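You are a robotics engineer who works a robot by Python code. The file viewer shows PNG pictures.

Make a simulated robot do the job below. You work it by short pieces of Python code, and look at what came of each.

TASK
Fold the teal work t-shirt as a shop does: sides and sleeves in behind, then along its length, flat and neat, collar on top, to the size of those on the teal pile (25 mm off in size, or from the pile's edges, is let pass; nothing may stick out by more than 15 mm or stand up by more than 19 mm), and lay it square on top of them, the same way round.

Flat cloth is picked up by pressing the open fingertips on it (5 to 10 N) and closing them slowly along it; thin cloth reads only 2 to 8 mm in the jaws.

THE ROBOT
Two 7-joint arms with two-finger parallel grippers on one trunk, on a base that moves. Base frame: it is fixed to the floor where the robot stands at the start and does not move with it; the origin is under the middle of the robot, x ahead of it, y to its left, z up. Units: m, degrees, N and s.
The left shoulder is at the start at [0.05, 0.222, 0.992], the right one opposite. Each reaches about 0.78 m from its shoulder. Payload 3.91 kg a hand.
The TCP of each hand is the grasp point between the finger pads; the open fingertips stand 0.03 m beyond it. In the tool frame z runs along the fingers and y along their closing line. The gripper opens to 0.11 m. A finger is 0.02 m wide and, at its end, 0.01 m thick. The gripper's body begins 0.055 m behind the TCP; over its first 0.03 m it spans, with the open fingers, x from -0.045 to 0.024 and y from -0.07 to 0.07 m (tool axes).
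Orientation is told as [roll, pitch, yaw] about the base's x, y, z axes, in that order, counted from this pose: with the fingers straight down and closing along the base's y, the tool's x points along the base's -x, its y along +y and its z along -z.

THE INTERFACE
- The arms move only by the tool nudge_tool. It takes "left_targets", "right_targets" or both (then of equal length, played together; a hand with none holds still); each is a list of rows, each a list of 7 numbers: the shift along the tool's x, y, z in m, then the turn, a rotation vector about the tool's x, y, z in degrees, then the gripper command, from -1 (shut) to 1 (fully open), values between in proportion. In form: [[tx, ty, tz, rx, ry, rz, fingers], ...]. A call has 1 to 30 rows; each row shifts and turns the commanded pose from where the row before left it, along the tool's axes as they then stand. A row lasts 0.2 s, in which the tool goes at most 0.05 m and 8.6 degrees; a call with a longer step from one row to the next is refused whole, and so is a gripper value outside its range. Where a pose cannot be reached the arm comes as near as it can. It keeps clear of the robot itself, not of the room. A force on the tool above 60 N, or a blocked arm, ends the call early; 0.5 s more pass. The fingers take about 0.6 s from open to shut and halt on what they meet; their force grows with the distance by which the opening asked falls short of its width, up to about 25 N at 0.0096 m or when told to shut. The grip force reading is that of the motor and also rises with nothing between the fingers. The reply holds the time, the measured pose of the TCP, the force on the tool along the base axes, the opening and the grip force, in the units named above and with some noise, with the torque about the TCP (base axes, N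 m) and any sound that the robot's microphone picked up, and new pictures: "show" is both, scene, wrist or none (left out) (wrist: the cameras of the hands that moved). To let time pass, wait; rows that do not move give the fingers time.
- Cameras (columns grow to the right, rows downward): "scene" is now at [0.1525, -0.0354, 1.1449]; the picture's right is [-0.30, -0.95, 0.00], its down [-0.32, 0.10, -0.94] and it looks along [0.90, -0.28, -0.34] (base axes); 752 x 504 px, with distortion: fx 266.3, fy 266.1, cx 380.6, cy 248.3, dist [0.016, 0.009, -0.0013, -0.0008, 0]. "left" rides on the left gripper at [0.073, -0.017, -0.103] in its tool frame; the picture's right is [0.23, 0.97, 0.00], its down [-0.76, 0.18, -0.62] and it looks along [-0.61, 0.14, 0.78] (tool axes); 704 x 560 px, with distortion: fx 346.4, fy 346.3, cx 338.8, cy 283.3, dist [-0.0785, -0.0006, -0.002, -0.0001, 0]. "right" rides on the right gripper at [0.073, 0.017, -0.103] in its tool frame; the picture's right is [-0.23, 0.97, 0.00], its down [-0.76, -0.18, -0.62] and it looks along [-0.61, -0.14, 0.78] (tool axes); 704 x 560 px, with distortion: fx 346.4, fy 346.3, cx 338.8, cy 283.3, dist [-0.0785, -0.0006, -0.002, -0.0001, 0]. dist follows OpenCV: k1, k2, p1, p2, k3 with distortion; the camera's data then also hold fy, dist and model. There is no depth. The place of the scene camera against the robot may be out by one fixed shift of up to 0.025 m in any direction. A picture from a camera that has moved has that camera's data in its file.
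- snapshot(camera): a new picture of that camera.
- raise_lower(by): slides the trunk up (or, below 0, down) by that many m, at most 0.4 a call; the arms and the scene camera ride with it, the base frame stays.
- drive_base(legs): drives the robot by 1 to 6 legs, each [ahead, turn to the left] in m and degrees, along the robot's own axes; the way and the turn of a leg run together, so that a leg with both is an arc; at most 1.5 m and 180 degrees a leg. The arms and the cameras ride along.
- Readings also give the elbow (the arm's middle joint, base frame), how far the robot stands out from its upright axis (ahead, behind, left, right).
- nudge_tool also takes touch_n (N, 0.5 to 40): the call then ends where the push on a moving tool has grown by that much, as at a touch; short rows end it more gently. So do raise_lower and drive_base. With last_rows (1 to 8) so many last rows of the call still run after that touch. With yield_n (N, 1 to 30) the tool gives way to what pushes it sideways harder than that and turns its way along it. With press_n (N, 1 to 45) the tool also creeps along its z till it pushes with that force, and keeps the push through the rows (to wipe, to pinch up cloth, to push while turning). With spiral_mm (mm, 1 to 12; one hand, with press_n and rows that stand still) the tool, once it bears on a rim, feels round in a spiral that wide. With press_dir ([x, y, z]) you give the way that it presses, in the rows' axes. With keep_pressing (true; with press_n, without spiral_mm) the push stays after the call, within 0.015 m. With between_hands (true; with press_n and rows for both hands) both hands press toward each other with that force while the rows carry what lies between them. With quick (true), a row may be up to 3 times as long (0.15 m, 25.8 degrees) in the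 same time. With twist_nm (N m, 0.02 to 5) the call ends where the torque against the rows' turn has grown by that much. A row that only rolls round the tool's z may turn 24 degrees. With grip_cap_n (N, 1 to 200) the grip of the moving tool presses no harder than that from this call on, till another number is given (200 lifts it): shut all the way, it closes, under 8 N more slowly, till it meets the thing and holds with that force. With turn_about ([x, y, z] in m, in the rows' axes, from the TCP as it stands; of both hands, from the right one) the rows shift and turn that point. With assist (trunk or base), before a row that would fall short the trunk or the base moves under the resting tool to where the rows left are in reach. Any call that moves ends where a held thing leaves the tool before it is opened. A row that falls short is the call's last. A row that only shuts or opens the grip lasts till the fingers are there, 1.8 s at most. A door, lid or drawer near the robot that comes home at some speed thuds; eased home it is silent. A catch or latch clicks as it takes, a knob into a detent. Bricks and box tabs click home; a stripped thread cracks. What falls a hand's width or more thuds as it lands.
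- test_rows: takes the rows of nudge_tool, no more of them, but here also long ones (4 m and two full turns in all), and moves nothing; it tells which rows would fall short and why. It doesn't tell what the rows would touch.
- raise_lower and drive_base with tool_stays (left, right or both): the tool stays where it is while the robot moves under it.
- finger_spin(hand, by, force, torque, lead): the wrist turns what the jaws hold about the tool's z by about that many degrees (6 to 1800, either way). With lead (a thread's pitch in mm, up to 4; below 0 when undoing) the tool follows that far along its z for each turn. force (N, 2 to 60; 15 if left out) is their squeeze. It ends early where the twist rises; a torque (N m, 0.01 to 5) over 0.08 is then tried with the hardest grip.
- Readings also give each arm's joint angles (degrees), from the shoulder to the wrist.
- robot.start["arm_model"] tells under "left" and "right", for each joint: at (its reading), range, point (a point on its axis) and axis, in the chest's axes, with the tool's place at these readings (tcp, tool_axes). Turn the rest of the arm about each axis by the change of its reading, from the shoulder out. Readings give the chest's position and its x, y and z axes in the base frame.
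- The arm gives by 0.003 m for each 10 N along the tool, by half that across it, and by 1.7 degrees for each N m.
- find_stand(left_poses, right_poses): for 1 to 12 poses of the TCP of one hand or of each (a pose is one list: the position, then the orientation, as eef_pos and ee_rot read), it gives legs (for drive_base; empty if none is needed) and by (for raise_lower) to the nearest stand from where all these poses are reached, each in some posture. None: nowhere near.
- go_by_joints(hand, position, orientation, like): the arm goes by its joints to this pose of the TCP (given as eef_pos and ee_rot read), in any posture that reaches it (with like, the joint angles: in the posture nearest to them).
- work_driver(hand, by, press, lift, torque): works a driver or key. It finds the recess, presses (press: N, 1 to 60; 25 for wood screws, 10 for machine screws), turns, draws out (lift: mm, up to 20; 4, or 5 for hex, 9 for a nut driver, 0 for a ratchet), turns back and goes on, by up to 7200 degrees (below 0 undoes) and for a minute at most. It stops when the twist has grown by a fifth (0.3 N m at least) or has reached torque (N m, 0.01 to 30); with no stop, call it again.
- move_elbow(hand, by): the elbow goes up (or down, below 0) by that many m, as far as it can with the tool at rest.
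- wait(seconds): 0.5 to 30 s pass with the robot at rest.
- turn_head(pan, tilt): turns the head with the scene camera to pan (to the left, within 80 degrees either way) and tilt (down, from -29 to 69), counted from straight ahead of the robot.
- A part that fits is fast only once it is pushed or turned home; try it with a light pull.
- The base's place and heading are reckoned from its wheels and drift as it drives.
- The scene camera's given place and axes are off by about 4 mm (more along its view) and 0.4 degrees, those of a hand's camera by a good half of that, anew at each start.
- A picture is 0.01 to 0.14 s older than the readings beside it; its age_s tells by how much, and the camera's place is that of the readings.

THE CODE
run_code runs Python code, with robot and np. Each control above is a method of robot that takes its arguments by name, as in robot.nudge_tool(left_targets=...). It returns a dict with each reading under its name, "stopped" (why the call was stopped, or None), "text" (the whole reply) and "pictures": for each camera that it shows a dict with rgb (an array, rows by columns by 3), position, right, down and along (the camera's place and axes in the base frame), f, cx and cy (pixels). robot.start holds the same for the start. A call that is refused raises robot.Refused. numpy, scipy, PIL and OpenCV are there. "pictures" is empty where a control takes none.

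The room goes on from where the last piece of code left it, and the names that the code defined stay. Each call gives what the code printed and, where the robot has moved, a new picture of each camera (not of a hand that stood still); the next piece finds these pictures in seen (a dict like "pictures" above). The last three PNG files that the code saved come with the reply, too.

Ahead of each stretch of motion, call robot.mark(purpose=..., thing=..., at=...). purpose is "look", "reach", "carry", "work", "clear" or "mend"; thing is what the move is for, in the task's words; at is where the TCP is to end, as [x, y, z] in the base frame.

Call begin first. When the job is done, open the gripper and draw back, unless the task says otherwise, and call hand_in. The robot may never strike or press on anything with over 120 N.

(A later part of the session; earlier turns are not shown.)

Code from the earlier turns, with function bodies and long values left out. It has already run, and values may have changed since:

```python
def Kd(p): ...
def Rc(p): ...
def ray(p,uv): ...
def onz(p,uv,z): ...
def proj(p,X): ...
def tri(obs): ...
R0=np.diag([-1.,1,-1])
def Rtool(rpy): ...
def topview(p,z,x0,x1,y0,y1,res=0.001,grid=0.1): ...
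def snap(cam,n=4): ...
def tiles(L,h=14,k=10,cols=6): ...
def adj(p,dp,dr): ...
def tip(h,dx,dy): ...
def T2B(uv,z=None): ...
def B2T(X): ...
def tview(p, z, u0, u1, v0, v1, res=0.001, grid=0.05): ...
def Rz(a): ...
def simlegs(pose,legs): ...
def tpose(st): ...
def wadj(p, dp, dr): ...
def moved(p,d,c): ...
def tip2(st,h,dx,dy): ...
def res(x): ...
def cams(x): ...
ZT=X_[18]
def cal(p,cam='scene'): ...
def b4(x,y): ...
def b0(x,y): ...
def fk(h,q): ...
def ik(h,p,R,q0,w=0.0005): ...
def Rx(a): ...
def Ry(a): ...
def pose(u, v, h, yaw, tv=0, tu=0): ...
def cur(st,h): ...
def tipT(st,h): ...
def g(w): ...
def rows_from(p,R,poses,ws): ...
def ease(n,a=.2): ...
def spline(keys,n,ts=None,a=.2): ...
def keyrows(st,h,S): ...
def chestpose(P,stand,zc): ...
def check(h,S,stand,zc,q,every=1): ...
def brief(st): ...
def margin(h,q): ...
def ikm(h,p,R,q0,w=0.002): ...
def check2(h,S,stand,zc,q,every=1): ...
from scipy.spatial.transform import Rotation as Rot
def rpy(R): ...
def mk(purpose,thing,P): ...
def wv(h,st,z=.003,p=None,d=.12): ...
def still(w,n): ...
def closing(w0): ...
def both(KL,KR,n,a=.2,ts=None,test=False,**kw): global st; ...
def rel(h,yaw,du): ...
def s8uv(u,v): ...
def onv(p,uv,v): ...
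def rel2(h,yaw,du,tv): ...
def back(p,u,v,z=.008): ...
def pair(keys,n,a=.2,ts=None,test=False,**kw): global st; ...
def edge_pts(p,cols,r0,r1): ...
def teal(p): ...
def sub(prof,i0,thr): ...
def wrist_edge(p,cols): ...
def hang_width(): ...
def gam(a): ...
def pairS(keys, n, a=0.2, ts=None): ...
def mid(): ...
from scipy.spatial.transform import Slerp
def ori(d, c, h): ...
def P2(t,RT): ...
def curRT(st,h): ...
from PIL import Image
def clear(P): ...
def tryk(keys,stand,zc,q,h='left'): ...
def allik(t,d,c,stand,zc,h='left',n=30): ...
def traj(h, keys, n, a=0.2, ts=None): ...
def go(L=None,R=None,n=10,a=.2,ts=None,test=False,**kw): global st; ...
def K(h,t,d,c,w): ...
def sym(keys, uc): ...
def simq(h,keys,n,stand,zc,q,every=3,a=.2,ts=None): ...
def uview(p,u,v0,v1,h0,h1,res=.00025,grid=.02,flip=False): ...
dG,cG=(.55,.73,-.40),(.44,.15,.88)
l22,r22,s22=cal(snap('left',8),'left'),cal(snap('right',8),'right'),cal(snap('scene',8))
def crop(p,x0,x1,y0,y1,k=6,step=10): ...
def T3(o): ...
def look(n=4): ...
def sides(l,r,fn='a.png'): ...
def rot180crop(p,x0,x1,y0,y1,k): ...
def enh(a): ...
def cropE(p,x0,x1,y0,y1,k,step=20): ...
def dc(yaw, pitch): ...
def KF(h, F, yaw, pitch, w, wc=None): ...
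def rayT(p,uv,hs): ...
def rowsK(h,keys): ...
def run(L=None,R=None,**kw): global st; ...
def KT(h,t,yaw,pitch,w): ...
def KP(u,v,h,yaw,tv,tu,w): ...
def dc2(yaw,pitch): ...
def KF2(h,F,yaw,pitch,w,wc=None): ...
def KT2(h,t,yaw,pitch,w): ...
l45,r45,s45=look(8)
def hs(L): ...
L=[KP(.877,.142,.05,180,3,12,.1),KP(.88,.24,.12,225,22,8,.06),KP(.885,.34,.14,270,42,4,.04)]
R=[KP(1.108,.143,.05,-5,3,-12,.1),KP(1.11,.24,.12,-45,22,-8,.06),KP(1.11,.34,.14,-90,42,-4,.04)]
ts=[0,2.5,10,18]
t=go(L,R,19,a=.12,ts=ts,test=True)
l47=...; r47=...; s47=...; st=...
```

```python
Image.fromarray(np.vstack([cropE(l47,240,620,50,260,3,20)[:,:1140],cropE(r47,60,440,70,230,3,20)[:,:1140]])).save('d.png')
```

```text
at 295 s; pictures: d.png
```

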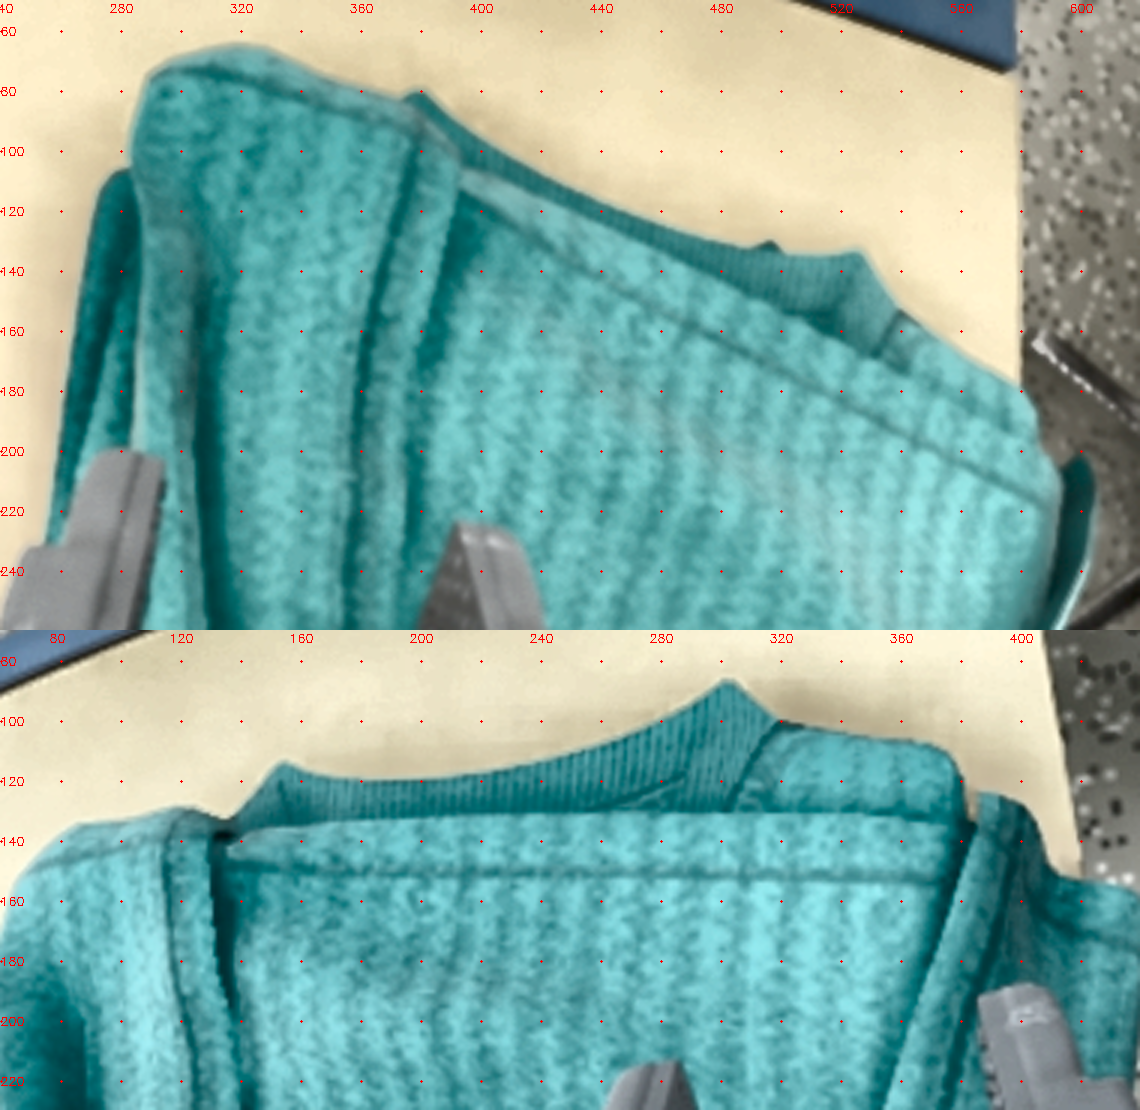

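```python
print('pile collar L',T3([(l47,(379,80.5)),(r47,(154,114))]),'was (0.906,0.688,0.02)')
print('pile collar R',T3([(l47,(526,133.5)),(r47,(303,86.5))]),'was (1.052,0.694,0.019)')
print('pile neck base R',T3([(l47,(539,153.5)),(r47,(319,100))]))
print('pile corner R',T3([(l47,(582,182)),(r47,(375,111))]),'was (1.113,0.6615,0.03)')
print('pile near-left',rayT(s47,(287,233),[.025,.03,.035]),'was',rayT(s22,(302,234),[.025,.03,.035]))
print('lower near-left',rayT(s47,(294,244),[.005,.01]),'was',rayT(s22,(297,241),[.005,.01]))
print('2nd collar R',rayT(l47,(496,130),[.005,.01,.015]))
print('hem flap L corner',T3([(l47,(392,101)),(r47,(134,135))]),'seam',T3([(l47,(380,92)),(r47,(116,137))]))
print('hem flap R corner',T3([(l47,(600,201)),(r47,(386,125))]))
print('table corner', rayT(l47,(579,73),[0]), rayT(r47,(410,50),[0]),rayT(r47,(419,140),[0]),rayT(l47,(580,140),[0]))
```

```text
pile collar L (array([0.9295, 0.6891, 0.0174]), [0.0015, 0.0015]) was (0.906,0.688,0.02)
pile collar R (array([1.0764, 0.6753, 0.0174]), [0.0013, 0.0013]) was (1.052,0.694,0.019)
pile neck base R (array([1.0892, 0.6574, 0.0207]), [0.0016, 0.0016])
pile corner R (array([1.1327, 0.6349, 0.0284]), [0.0001, 0.0001]) was (1.113,0.6615,0.03)
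pile near-left [[0.8323 0.3571 0.025 ]
 [0.8346 0.3523 0.03  ]
 [0.837  0.3476 0.035 ]] was [[0.8556 0.3456 0.025 ]
 [0.8576 0.3409 0.03  ]
 [0.8596 0.3362 0.035 ]]
lower near-left [[0.8424 0.347  0.005 ]
 [0.8445 0.3426 0.01  ]] was [[0.8415 0.3459 0.005 ]
 [0.8435 0.3414 0.01  ]]
2nd collar R [[1.0517 0.6771 0.005 ]
 [1.0483 0.6739 0.01  ]
 [1.0449 0.6706 0.015 ]]
hem flap L corner (array([0.9332, 0.6528, 0.0486]), [0.0015, 0.0015]) seam (array([0.9212, 0.6515, 0.0564]), [0.0007, 0.0007])
hem flap R corner (array([1.1395, 0.6143, 0.0428]), [0.0005, 0.0005])
table corner [[1.1577 0.7745 0.    ]] [[1.1685 0.6988 0.    ]] [[1.1639 0.618  0.    ]] [[1.1588 0.6957 0.    ]]
at 295 s; pictures: none, as the robot has not moved
```

```python
Image.fromarray(hs([cropE(l47,530,630,180,380,4,10),cropE(r47,320,460,110,310,4,10),cropE(s47,390,460,140,240,8,10)])).save('d.png')
```

```text
at 295 s; pictures: d.png
```

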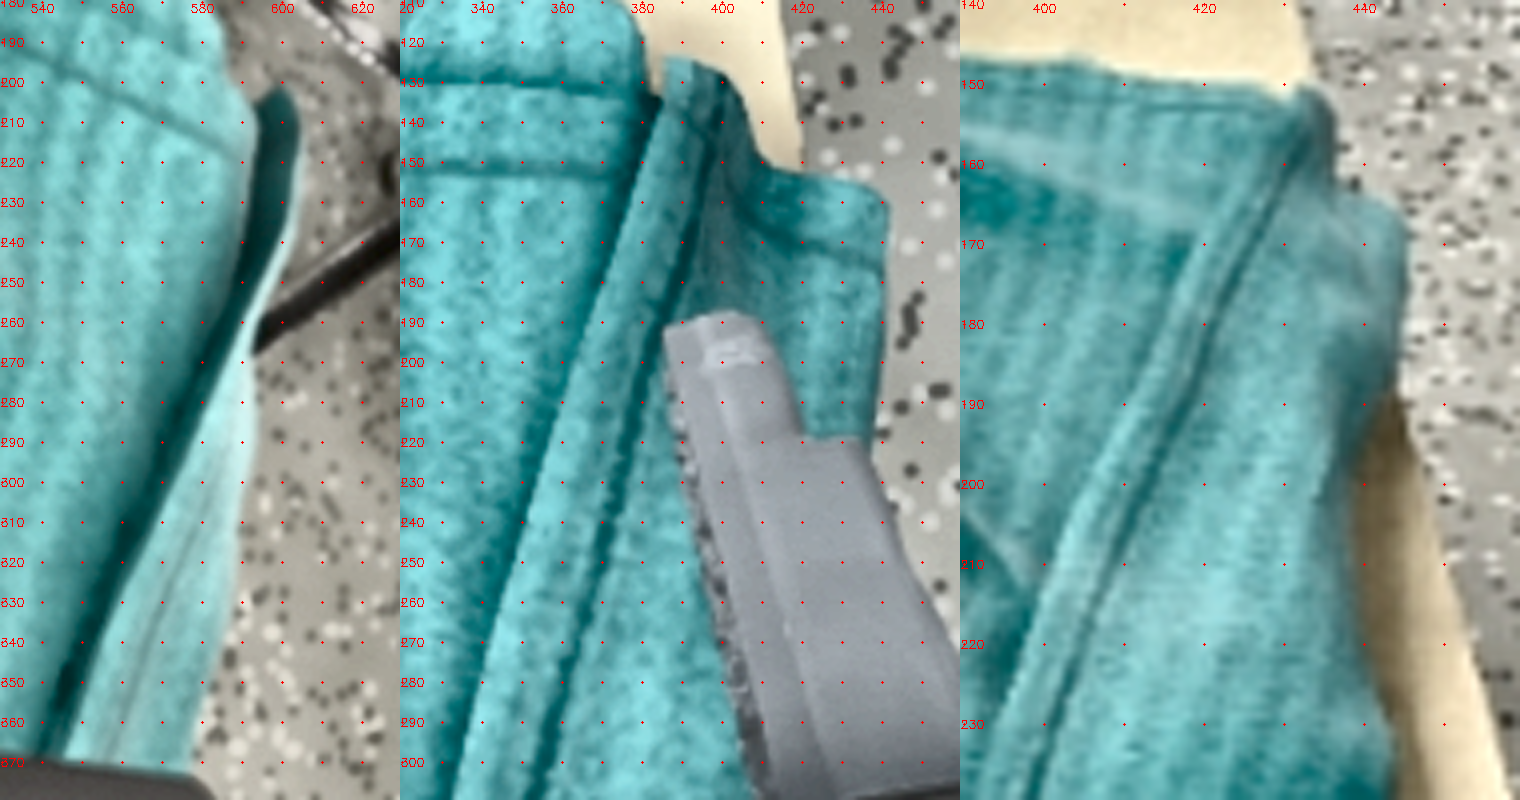

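```python
def curve3(pa,A,pb,B):
    A=np.array(A,float); B=np.array(B,float)
    Bs=np.vstack([np.linspace(B[i],B[i+1],25) for i in range(len(B)-1)])
    for a in A:
        best=min(((tri([(pa,a),(pb,b)])) for b in Bs),key=lambda x:x[1][0]+x[1][1])
        print(a,np.round(B2T(best[0])-[0,0,ZT],4),best[1])
curve3(r47,[(383,138),(375,163),(367,188),(359,213),(351,240),(340,280)],l47,[(601,203),(603,220),(598,245),(589,268),(578,292),(566,318),(555,345),(546,368)])
print('body hem/edge',T3([(r47,(376,153)),(l47,(590,220))]))
```

```text
[383. 138.] [1.1362 0.6036 0.0476] [0.0001, 0.0001]
[375. 163.] [1.1287 0.5845 0.0541] [0.0002, 0.0002]
[367. 188.] [1.1214 0.5671 0.0573] [0.0001, 0.0001]
[359. 213.] [1.1141 0.5513 0.0581] [0.0001, 0.0001]
[351. 240.] [1.1064 0.5341 0.0576] [0.0001, 0.0001]
[340. 280.] [1.0956 0.5089 0.0565] [0.0, 0.0]
body hem/edge (array([1.1297, 0.5955, 0.0417]), [0.0007, 0.0007])
at 295 s; pictures: none, as the robot has not moved
```

```python
def KR(u,v,h,az,tv,w,roll=-90):
    # fingers tilted tv from vertical toward azimuth az (deg left of +v); jaws close across, camera on top
    return (np.array([u,v,h]),Rz(az)@Rx(tv)@Rz(roll)@R0,w)
R=[KR(1.128,.562,.085,-12,38,.035),KR(1.133,.580,.051,-18,36,.034)]
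L=[KT2('left',(.81,.45,.11),50,58,.03),KT2('left',(.80,.378,.04),8,58,.012)]
t=go(L,R,12,ts=[0,1,2],test=True); print(t,clear(P2(*L[-1][:2])))
if 'every row' in t:
    mk('mend','right hem flap of the teal work t-shirt',P2(*R[-1][:2]))
    go(L,R,12,ts=[0,1,2])
    l48,r48,s48=look(6)
    Image.fromarray(hs([cropE(l48,200,480,40,350,2.6),cropE(r48,200,480,40,350,2.6)])).save('a.png')
```

```text
left_targets max step 0.026 12.5
right_targets max step 0.014 3.1
every row is in reach (np.float64(0.075), np.float64(0.128))
Traceback (most recent call last):
  File "code112", line 9, in <module>
    go(L,R,12,ts=[0,1,2])
    ~~^^^^^^^^^^^^^^^^^^^
  File "code61", line 21, in go
    st=robot.nudge_tool(**args,**kw); W.update(last); brief(st)
Refused: row 2 steps farther than a row can; nothing moved
at 295 s; pictures: scene
```

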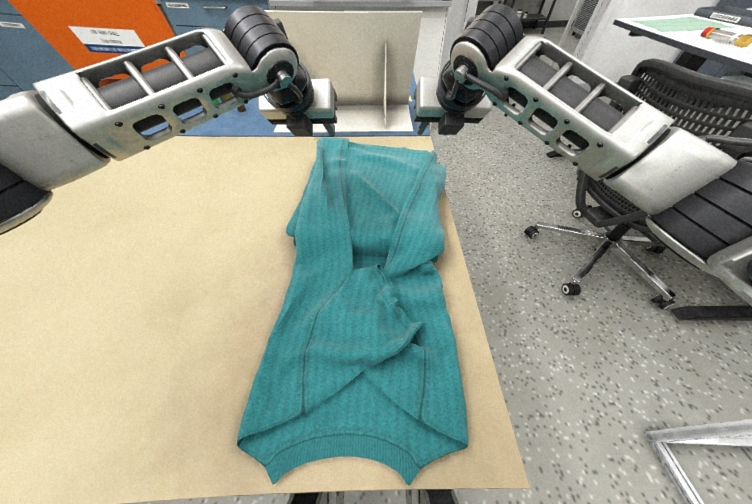

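```python
def midR(h,Rb,s=.5): return Slerp([0,1],Rot.from_matrix([curRT(st,h),Rb]))(s).as_matrix()
kl=KT2('left',(.80,.378,.04),8,58,.012)
L=[(np.array([.81,.45,.11]),midR('left',kl[1]),.03),kl]
t=go(L,R,13,ts=[0,1,2],test=True); print(t)
if 'every row' in t:
    mk('mend','right hem flap of the teal work t-shirt',P2(*R[-1][:2]))
    go(L,R,13,ts=[0,1,2])
    l48,r48,s48=look(6)
    Image.fromarray(hs([cropE(l48,200,480,40,350,2.6),cropE(r48,200,480,40,350,2.6)])).save('a.png')
```

```text
left_targets max step 0.025 4.5
right_targets max step 0.013 2.9
every row is in reach
t 298.5 stopped None stand [ 0.9862 -0.134  89.2803] chest z 1.1023
left tip [0.8004 0.3771 0.04  ] F [-0.0482 -0.4446  1.7   ] w 0.0121 0.0 [59.5, 49.4, -58.9, 85.8, -84.9, 75.3, 36.7]
right tip [1.1331 0.5797 0.0518] F [-0.9989 -1.3312  2.    ] w 0.035 0.1 [74.2, 6.5, -67.8, 42.6, -144.6, 69.0, 55.1]
["left joints allow a turn about the tool's z of: [200.0, -130.0]", "right joints allow a turn about the tool's z of: [120.0, -230.0]"]
at 299 s; pictures: scene, right, left, a.png
```

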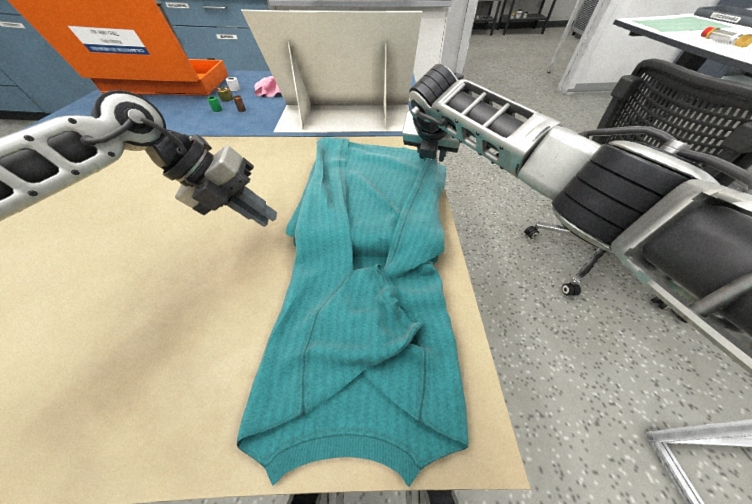

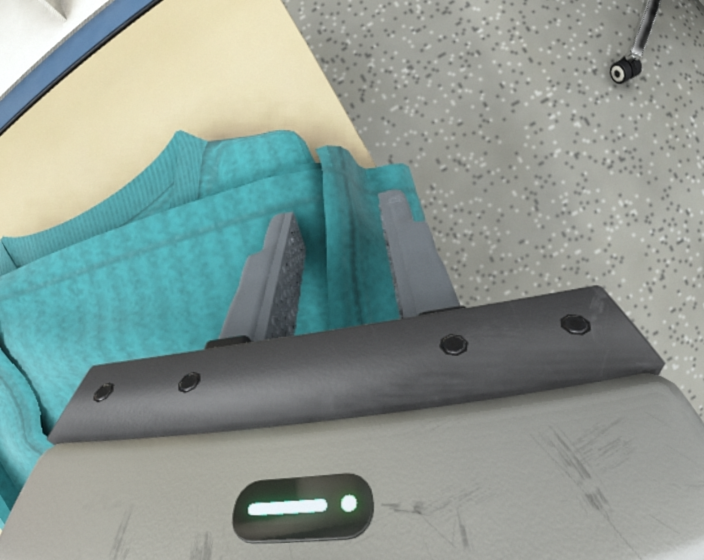

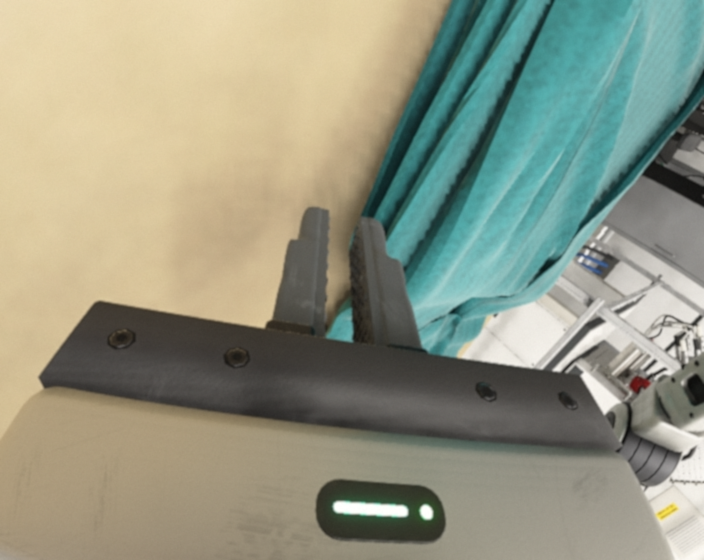

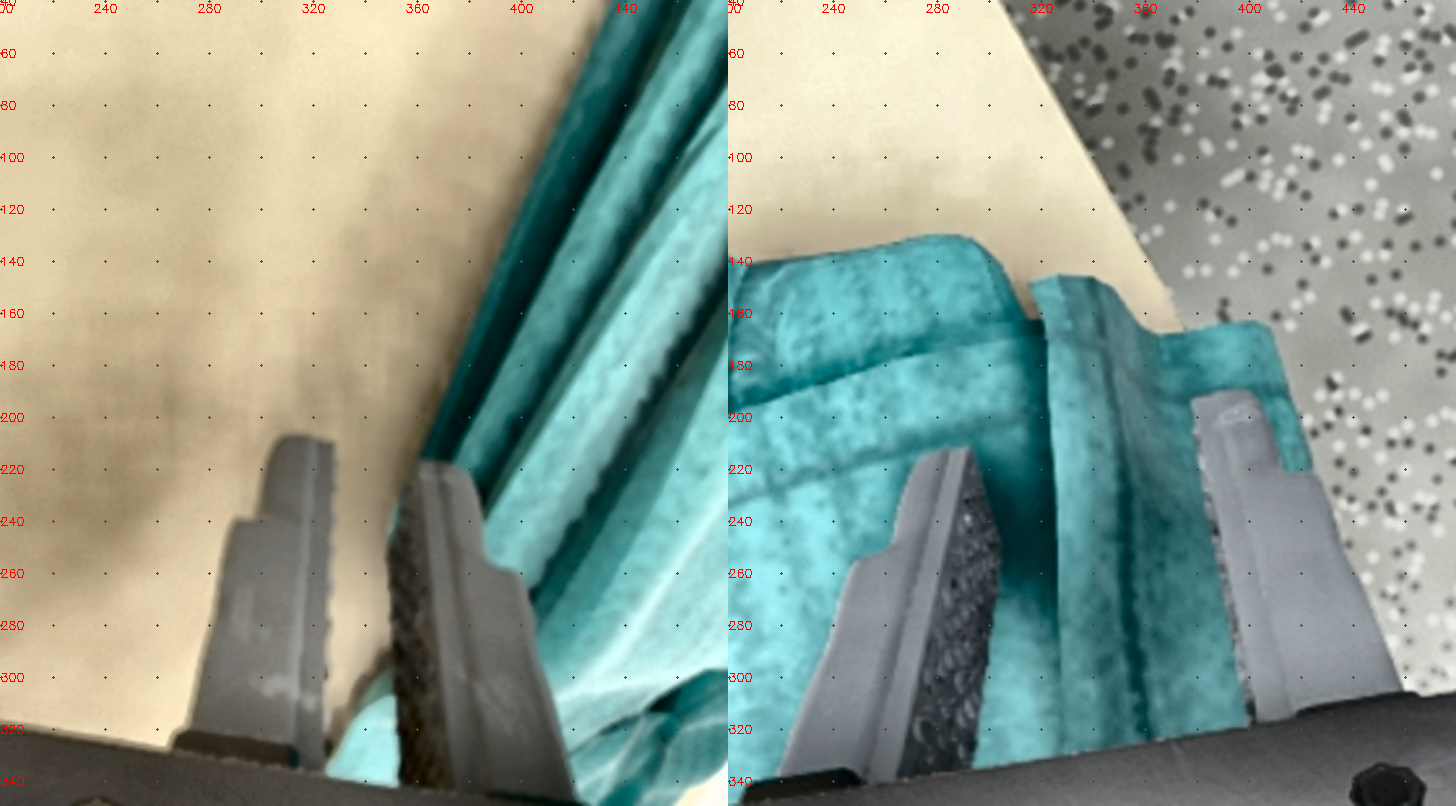

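```python
print(rayT(r48,(326,240),[.05,.055]),rayT(r48,(322,150),[.043]))
mk('mend','right hem flap of the teal work t-shirt',P2(*KR(1.1345,.580,.049,-18,36,0)[:2]))
run(None,[KR(1.1335,.580,.0495,-18,36,.028),KR(1.134,.580,.049,-18,36,.02),KR(1.1345,.580,.049,-18,36,.012),KR(1.1345,.580,.049,-18,36,0)])
if st['right_width']>.0012:
    R=[KR(1.135,.585,.09,-15,40,0),KR(1.125,.595,.135,-8,45,0)]
    mk('mend','right hem flap of the teal work t-shirt',P2(*R[-1][:2]))
    go(None,R,8)
l49,r49,s49=look(6)
Image.fromarray(cropE(s49,275,465,105,285,5,10)).save('a.png')
```

```text
[[1.1244 0.5742 0.05  ]
 [1.125  0.5735 0.055 ]] [[1.1415 0.6121 0.043 ]]
t 300.1 stopped None stand [ 0.9862 -0.134  89.2803] chest z 1.1023
left tip [0.8003 0.3772 0.0399] F [-0.0482 -0.4446  1.6   ] w 0.0121 0.0 [59.5, 49.4, -58.9, 85.8, -84.9, 75.3, 36.7]
right tip [1.1356 0.5796 0.0492] F [ 0.4527 -1.2186 -0.7   ] w 0.0024 24.9 [74.2, 6.2, -67.7, 41.6, -144.2, 69.0, 54.9]
["right joints allow a turn about the tool's z of: [120.0, -230.0]"]
t 302.2 stopped None stand [ 0.9862 -0.134  89.2803] chest z 1.1023
left tip [0.8003 0.3772 0.0399] F [-0.3991 -0.3616  1.9   ] w 0.0121 0.1 [59.5, 49.4, -58.9, 85.8, -84.9, 75.3, 36.7]
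right tip [1.1245 0.5953 0.1348] F [ 0.9322 -1.3605 -0.2   ] w 0.0024 25.2 [78.3, 12.5, -67.4, 54.6, -144.1, 67.8, 49.7]
["right joints allow a turn about the tool's z of: [130.0, -230.0]"]
at 304 s; pictures: scene, right, a.png
```

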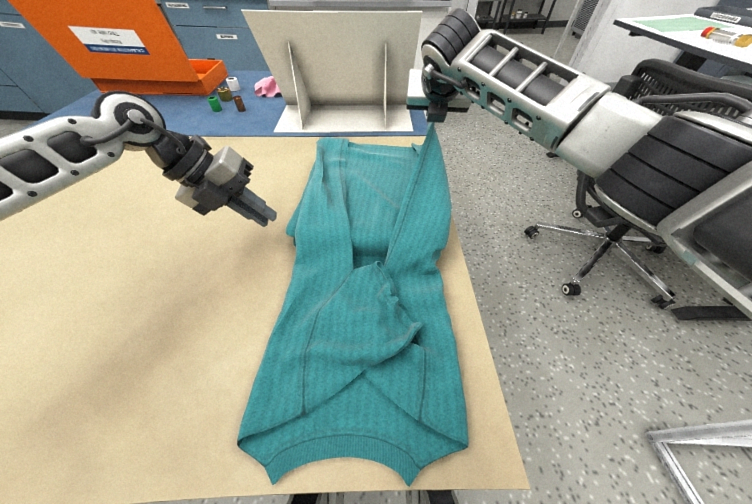

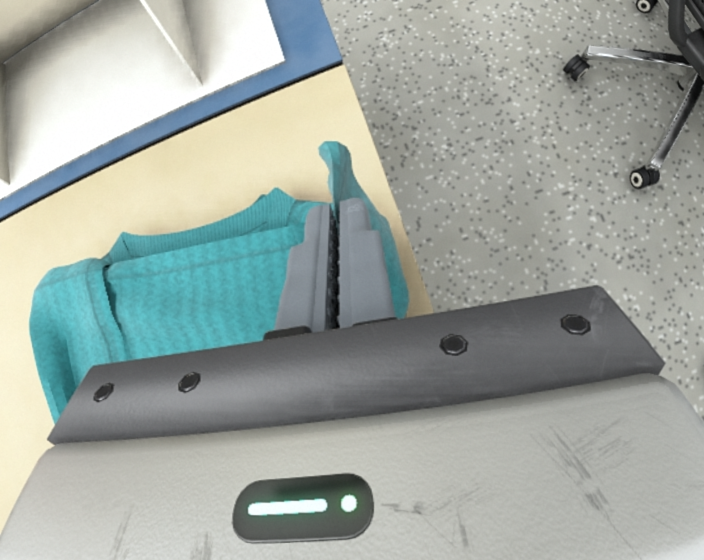

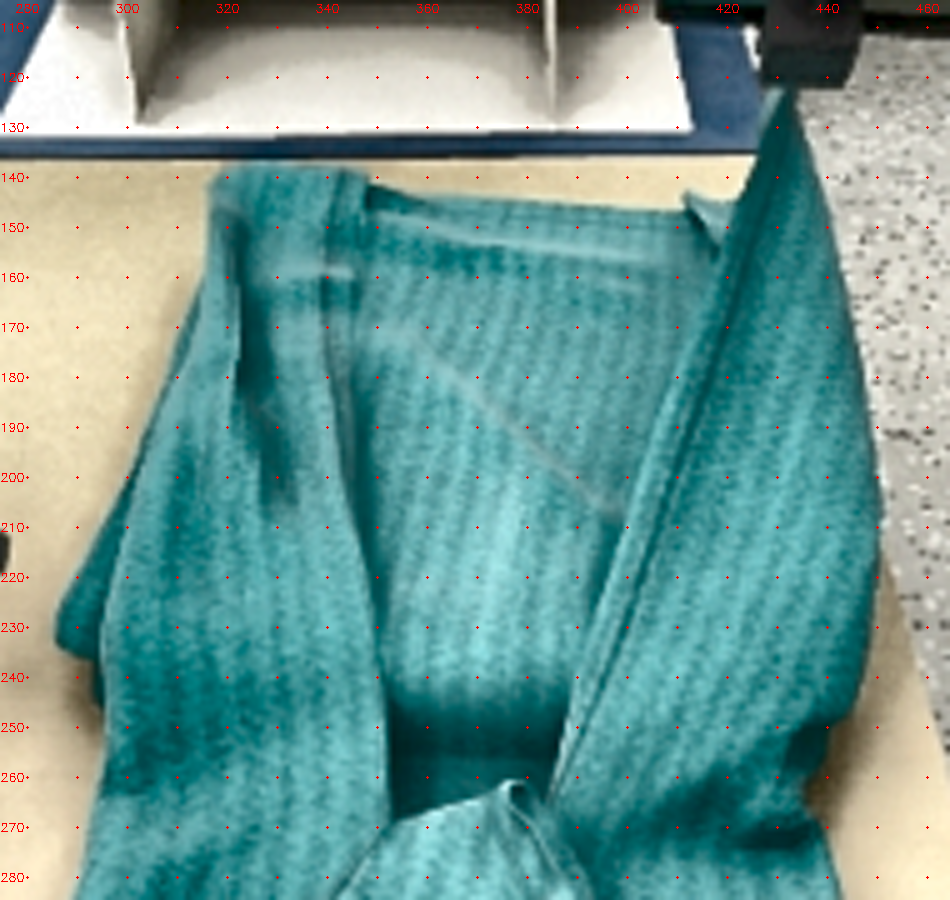

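```python
L=[KT2('left',(.815,.378,.026),8,58,.012),KT2('left',(.840,.379,.0255),8,58,.012)]
mk('mend','teal pile',P2(*L[-1][:2]))
go(L,None,9,ts=[0,3,9])
R=[KR(1.085,.61,.122,0,48,0),KR(1.035,.622,.068,8,52,0)]
L=[KT2('left',(.815,.385,.035),8,58,.012),KT2('left',(.79,.41,.075),12,56,.02)]
t=go(L,R,10,ts=[0,1,2],test=True); print(t)
if 'every row' in t:
    mk('mend','right hem flap of the teal work t-shirt',P2(*R[-1][:2]))
    go(L,R,10,ts=[0,1,2])
l50,r50,s50=look(6)
Image.fromarray(cropE(s50,275,465,105,345,4.5,10)).save('a.png')
Image.fromarray(enh(gam(tview(r50,ZT+.05,.88,1.2,.5,.72,.0003)))).save('b.png')
```

```text
t 306.7 stopped None stand [ 0.9862 -0.134  89.2803] chest z 1.1023
left tip [0.8397 0.3783 0.0258] F [-2.6729 -1.4197  2.3   ] w 0.0119 0.1 [59.0, 44.8, -60.6, 85.8, -87.7, 72.9, 40.0]
right tip [1.1244 0.5952 0.1345] F [ 1.0152 -1.0097 -0.2   ] w 0.0024 25.6 [78.3, 12.5, -67.4, 54.6, -144.2, 67.8, 49.7]
["left joints allow a turn about the tool's z of: [210.0, -130.0]"]
left_targets max step 0.014 1.1
right_targets max step 0.019 2.1
every row is in reach
t 309.6 stopped None stand [ 0.9862 -0.134  89.2803] chest z 1.1023
left tip [0.7901 0.4101 0.0741] F [-0.0964 -0.8892  1.9   ] w 0.0209 0.1 [64.0, 46.8, -57.0, 78.2, -83.1, 78.3, 36.8]
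right tip [1.0352 0.6218 0.0675] F [ 0.5224 -1.4061 -0.1   ] w 0.0024 25.2 [73.0, 1.2, -70.3, 37.7, -145.3, 42.8, 39.0]
["left joints allow a turn about the tool's z of: [200.0, -130.0]", "right joints allow a turn about the tool's z of: [140.0, -230.0]"]
at 310 s; pictures: scene, right, left, a.png, b.png
```

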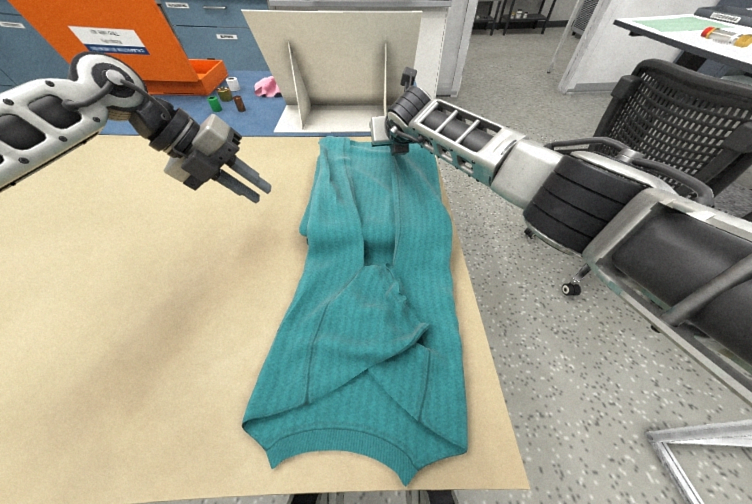

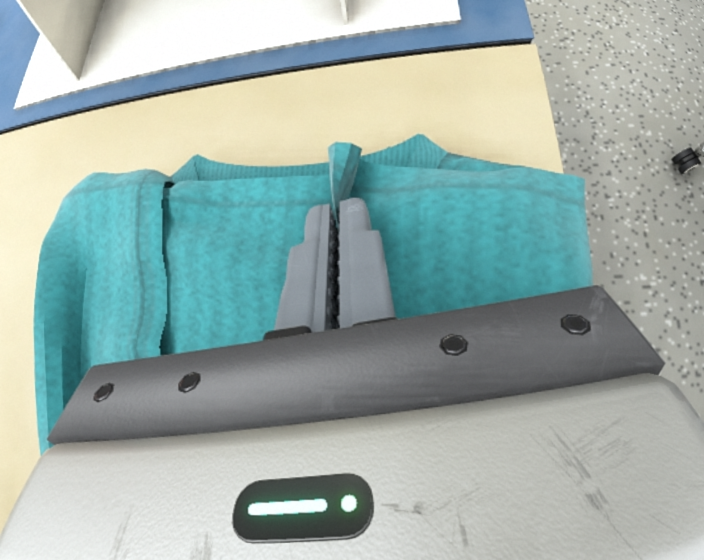

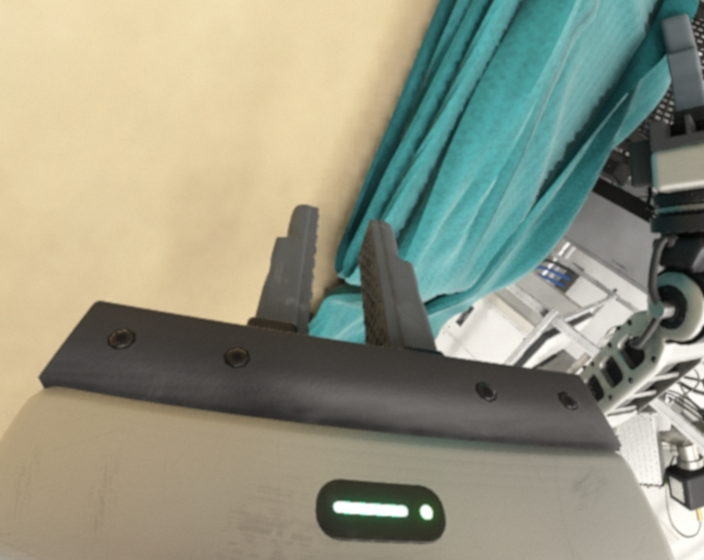

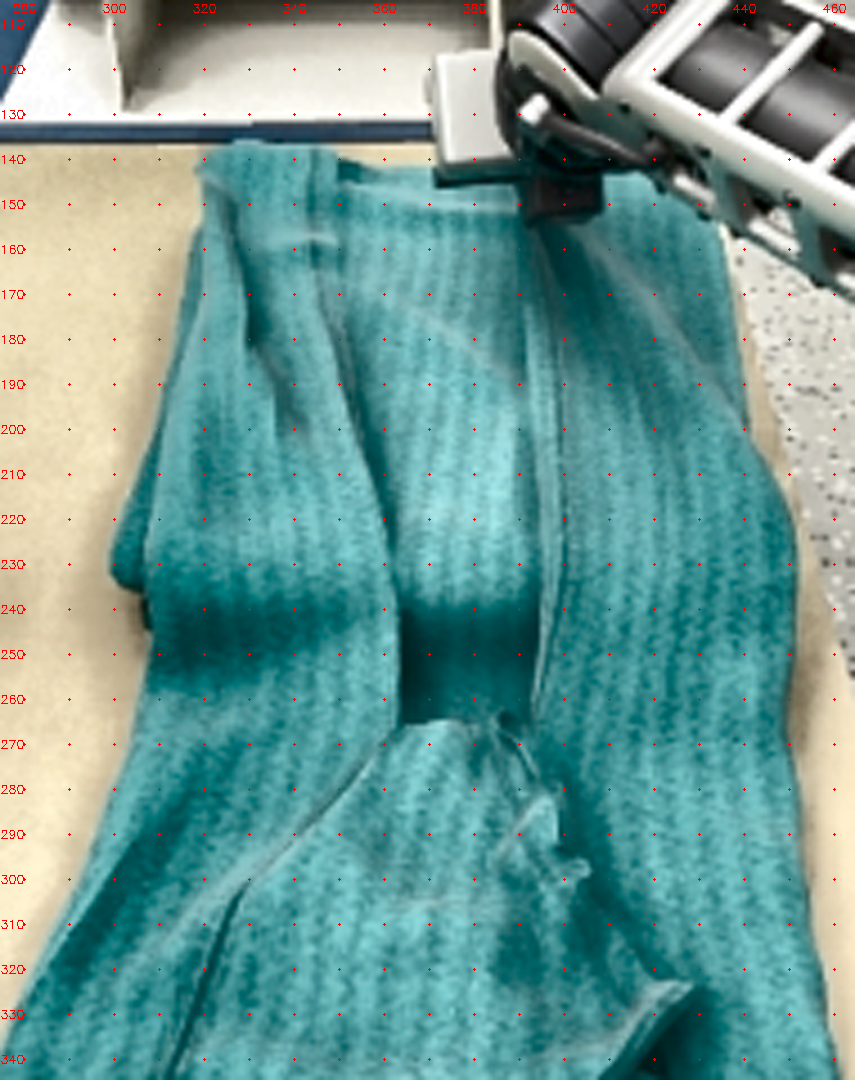

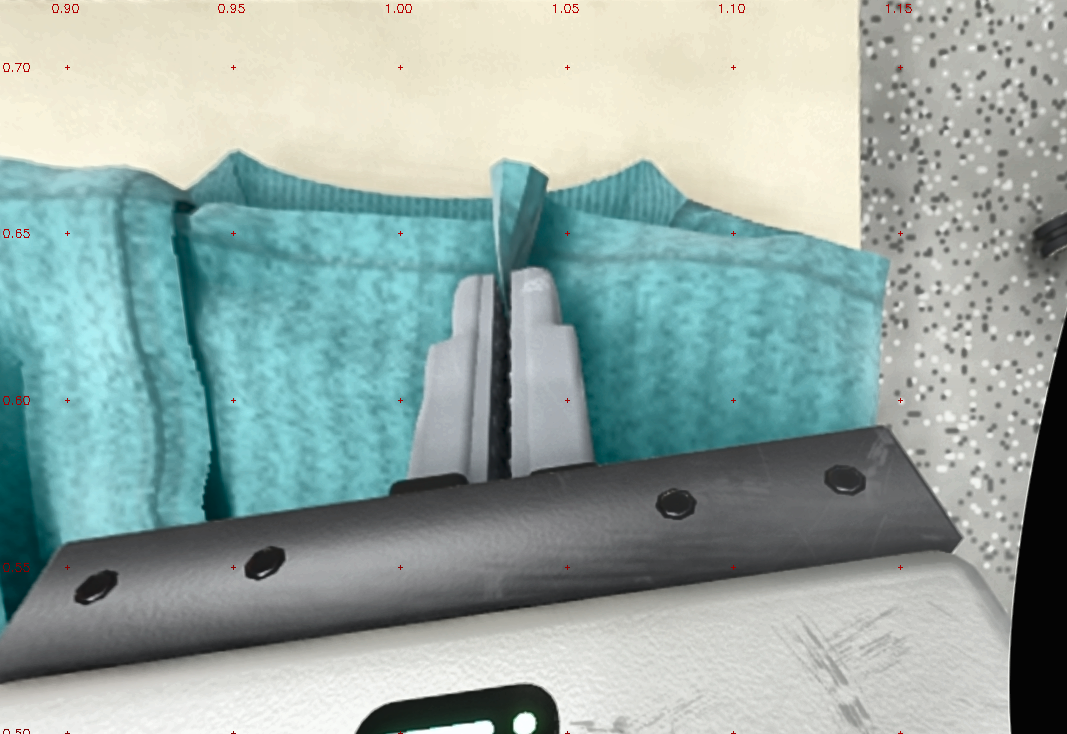

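```python
R=[KR(1.02,.624,.066,9,53,0),KR(1.01,.625,.057,10,54,0),KR(1.01,.625,.057,10,54,.018),KR(1.018,.60,.085,8,54,.022),KR(1.09,.56,.125,0,50,.04)]
L=[(tipT(st,'left'),curRT(st,'left'),.02)]*3+[K('left',(.785,.47,.085),(.6,.4,-.65),(.7,.1,.7),.035),K('left',(.785,.565,.075),dG,cG,.045)]
ts=[0,2,4,6,9,15]
t=go(L,R,16,a=.1,ts=ts,test=True); print(t)
if 'every row' in t:
    mk('mend','right hem flap of the teal work t-shirt',P2(*R[1][:2]))
    go(L,R,16,a=.1,ts=ts)
l51,r51,s51=look(8)
Image.fromarray(enh(gam(tview(s51,ZT+.012,.78,1.2,-.02,.42,.0005)))).save('a.png')
Image.fromarray(enh(gam(tview(r51,ZT+.05,.82,1.2,.45,.72,.0003)))).save('b.png')
Image.fromarray(cropE(l51,200,480,20,350,3.2)).save('c.png')
```

```text
left_targets max step 0.024 6.7
right_targets max step 0.018 1.5
every row is in reach
t 313.6 stopped None stand [ 0.9862 -0.134  89.2803] chest z 1.1019
left tip [0.785  0.5651 0.075 ] F [-1.1516 -1.4946  1.    ] w 0.0451 0.1 [52.2, 37.2, -46.4, 64.3, -86.1, 33.2, 32.7]
right tip [1.0898 0.5596 0.1254] F [-0.581  -2.4561 -1.1   ] w 0.0387 0.0 [73.8, 19.1, -70.2, 73.2, -148.2, 66.5, 54.8]
["left joints allow a turn about the tool's z of: [200.0, -140.0]", "right joints allow a turn about the tool's z of: [130.0, -260.0]"]
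at 314 s; pictures: scene, right, left, a.png, b.png, c.png
```

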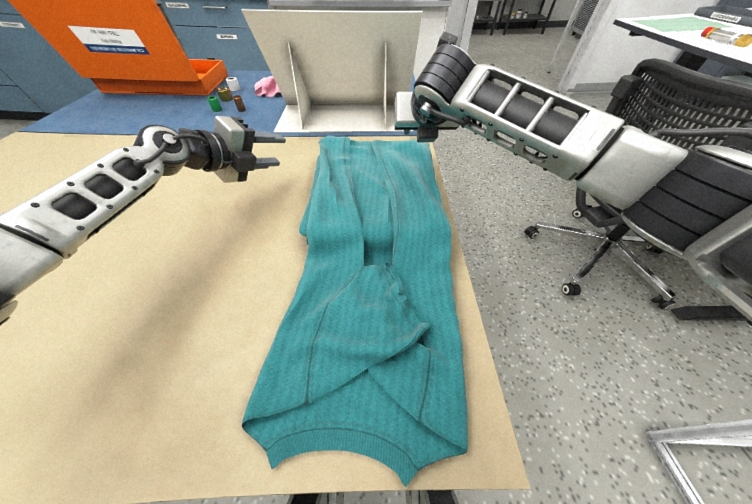

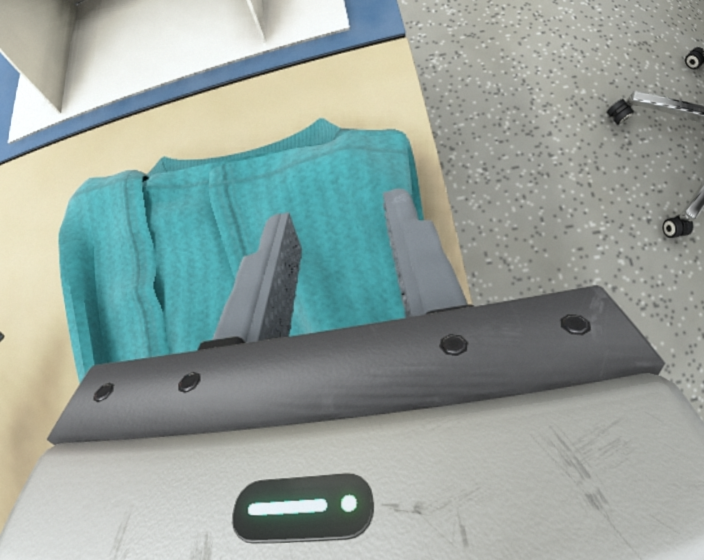

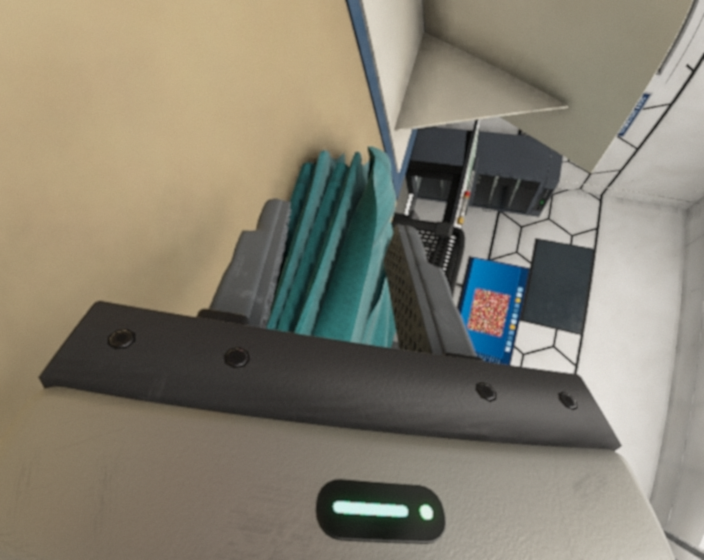

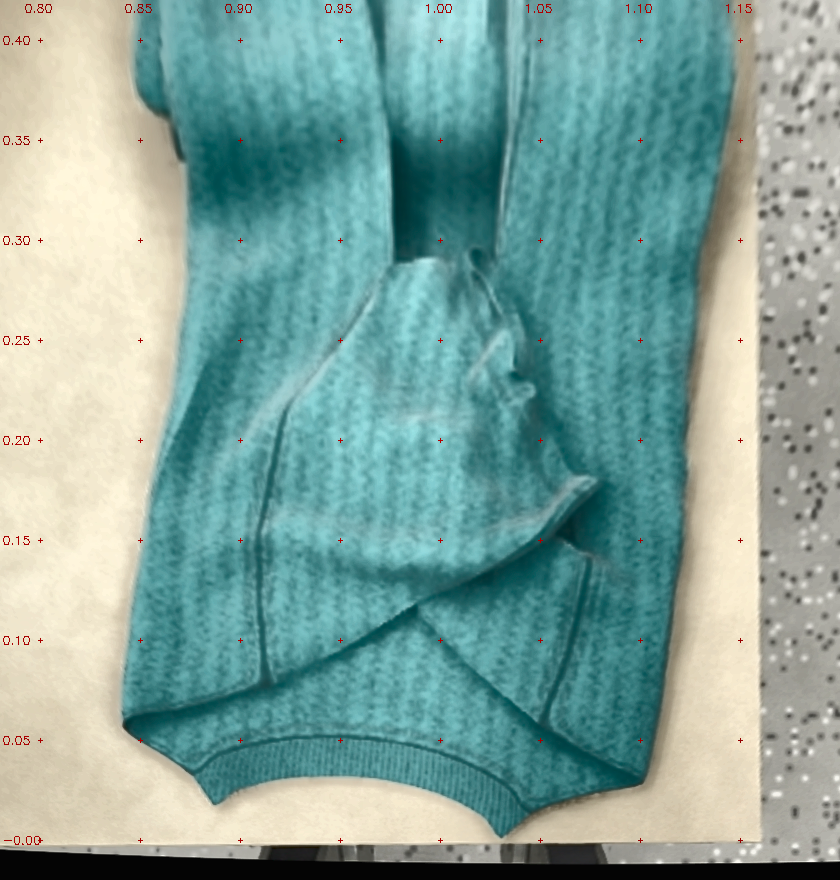

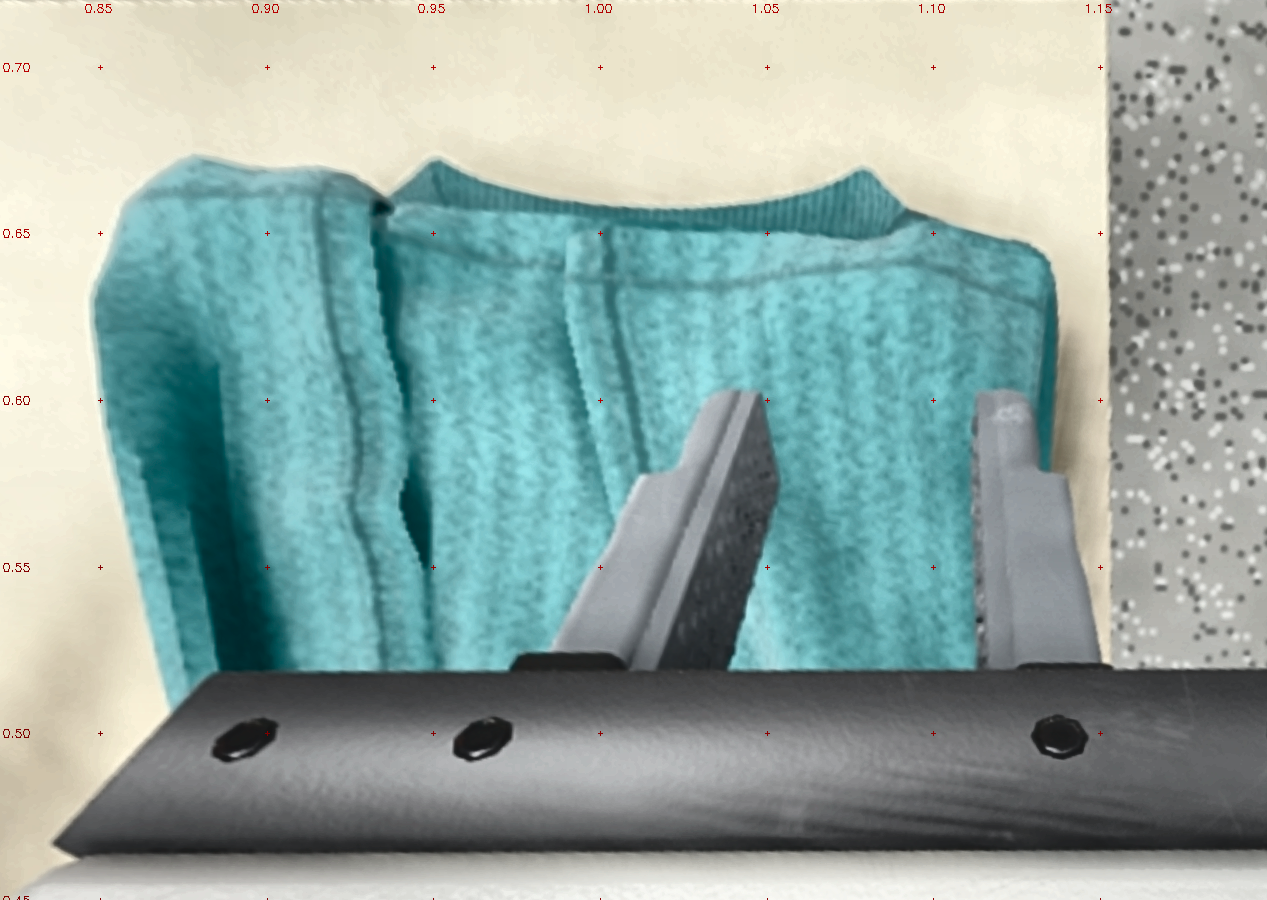

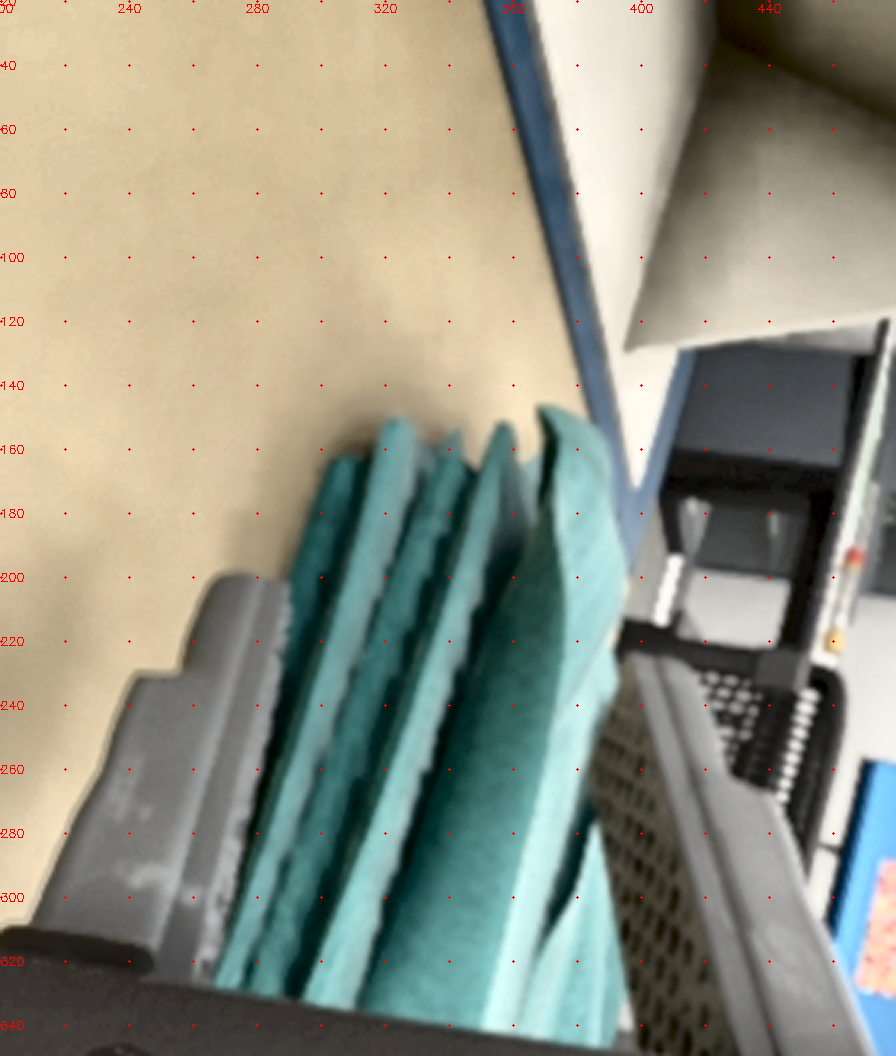

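```python
kr=K('right',(1.195,.57,.07),dG,cG,.045)
R=[(np.array([1.16,.555,.115]),midR('right',kr[1]),.042),kr]
t=go(None,R,12,ts=[0,1,2],test=True); print(t)
if 'every row' in t:
    mk('mend','hem corners of the teal work t-shirt',P2(*R[-1][:2]))
    go(None,R,12,ts=[0,1,2])
l52,r52,s52=look(8)
Image.fromarray(np.vstack([uview(l52,.862,.52,.72,-.01,.10,.00018,flip=True),uview(r52,1.132,.52,.72,-.01,.10,.00018)])).save('a.png')
Image.fromarray(cropE(r51,40,460,100,300,3,20)).save('b.png')
print(B2T(l52['position'])-[0,0,ZT],B2T(r52['position'])-[0,0,ZT],B2T(r51['position'])-[0,0,ZT])
```

```text
right_targets max step 0.018 6.4
every row is in reach
t 316.4 stopped None stand [ 0.9862 -0.134  89.2803] chest z 1.1019
left tip [0.785  0.565  0.0752] F [-0.8596 -1.7062  1.2   ] w 0.0451 0.1 [52.2, 37.2, -46.4, 64.4, -86.1, 33.3, 32.8]
right tip [1.1954 0.5691 0.0706] F [ 1.8722 -0.1579  0.7   ] w 0.0447 0.0 [51.2, 32.5, -41.3, 61.2, -90.4, 36.0, 31.2]
["right joints allow a turn about the tool's z of: [140.0, -200.0]"]
[0.6518 0.5137 0.1314] [1.3261 0.515  0.1247] [1.1076 0.5026 0.2642]
at 316 s; pictures: scene, right, a.png, b.png
```

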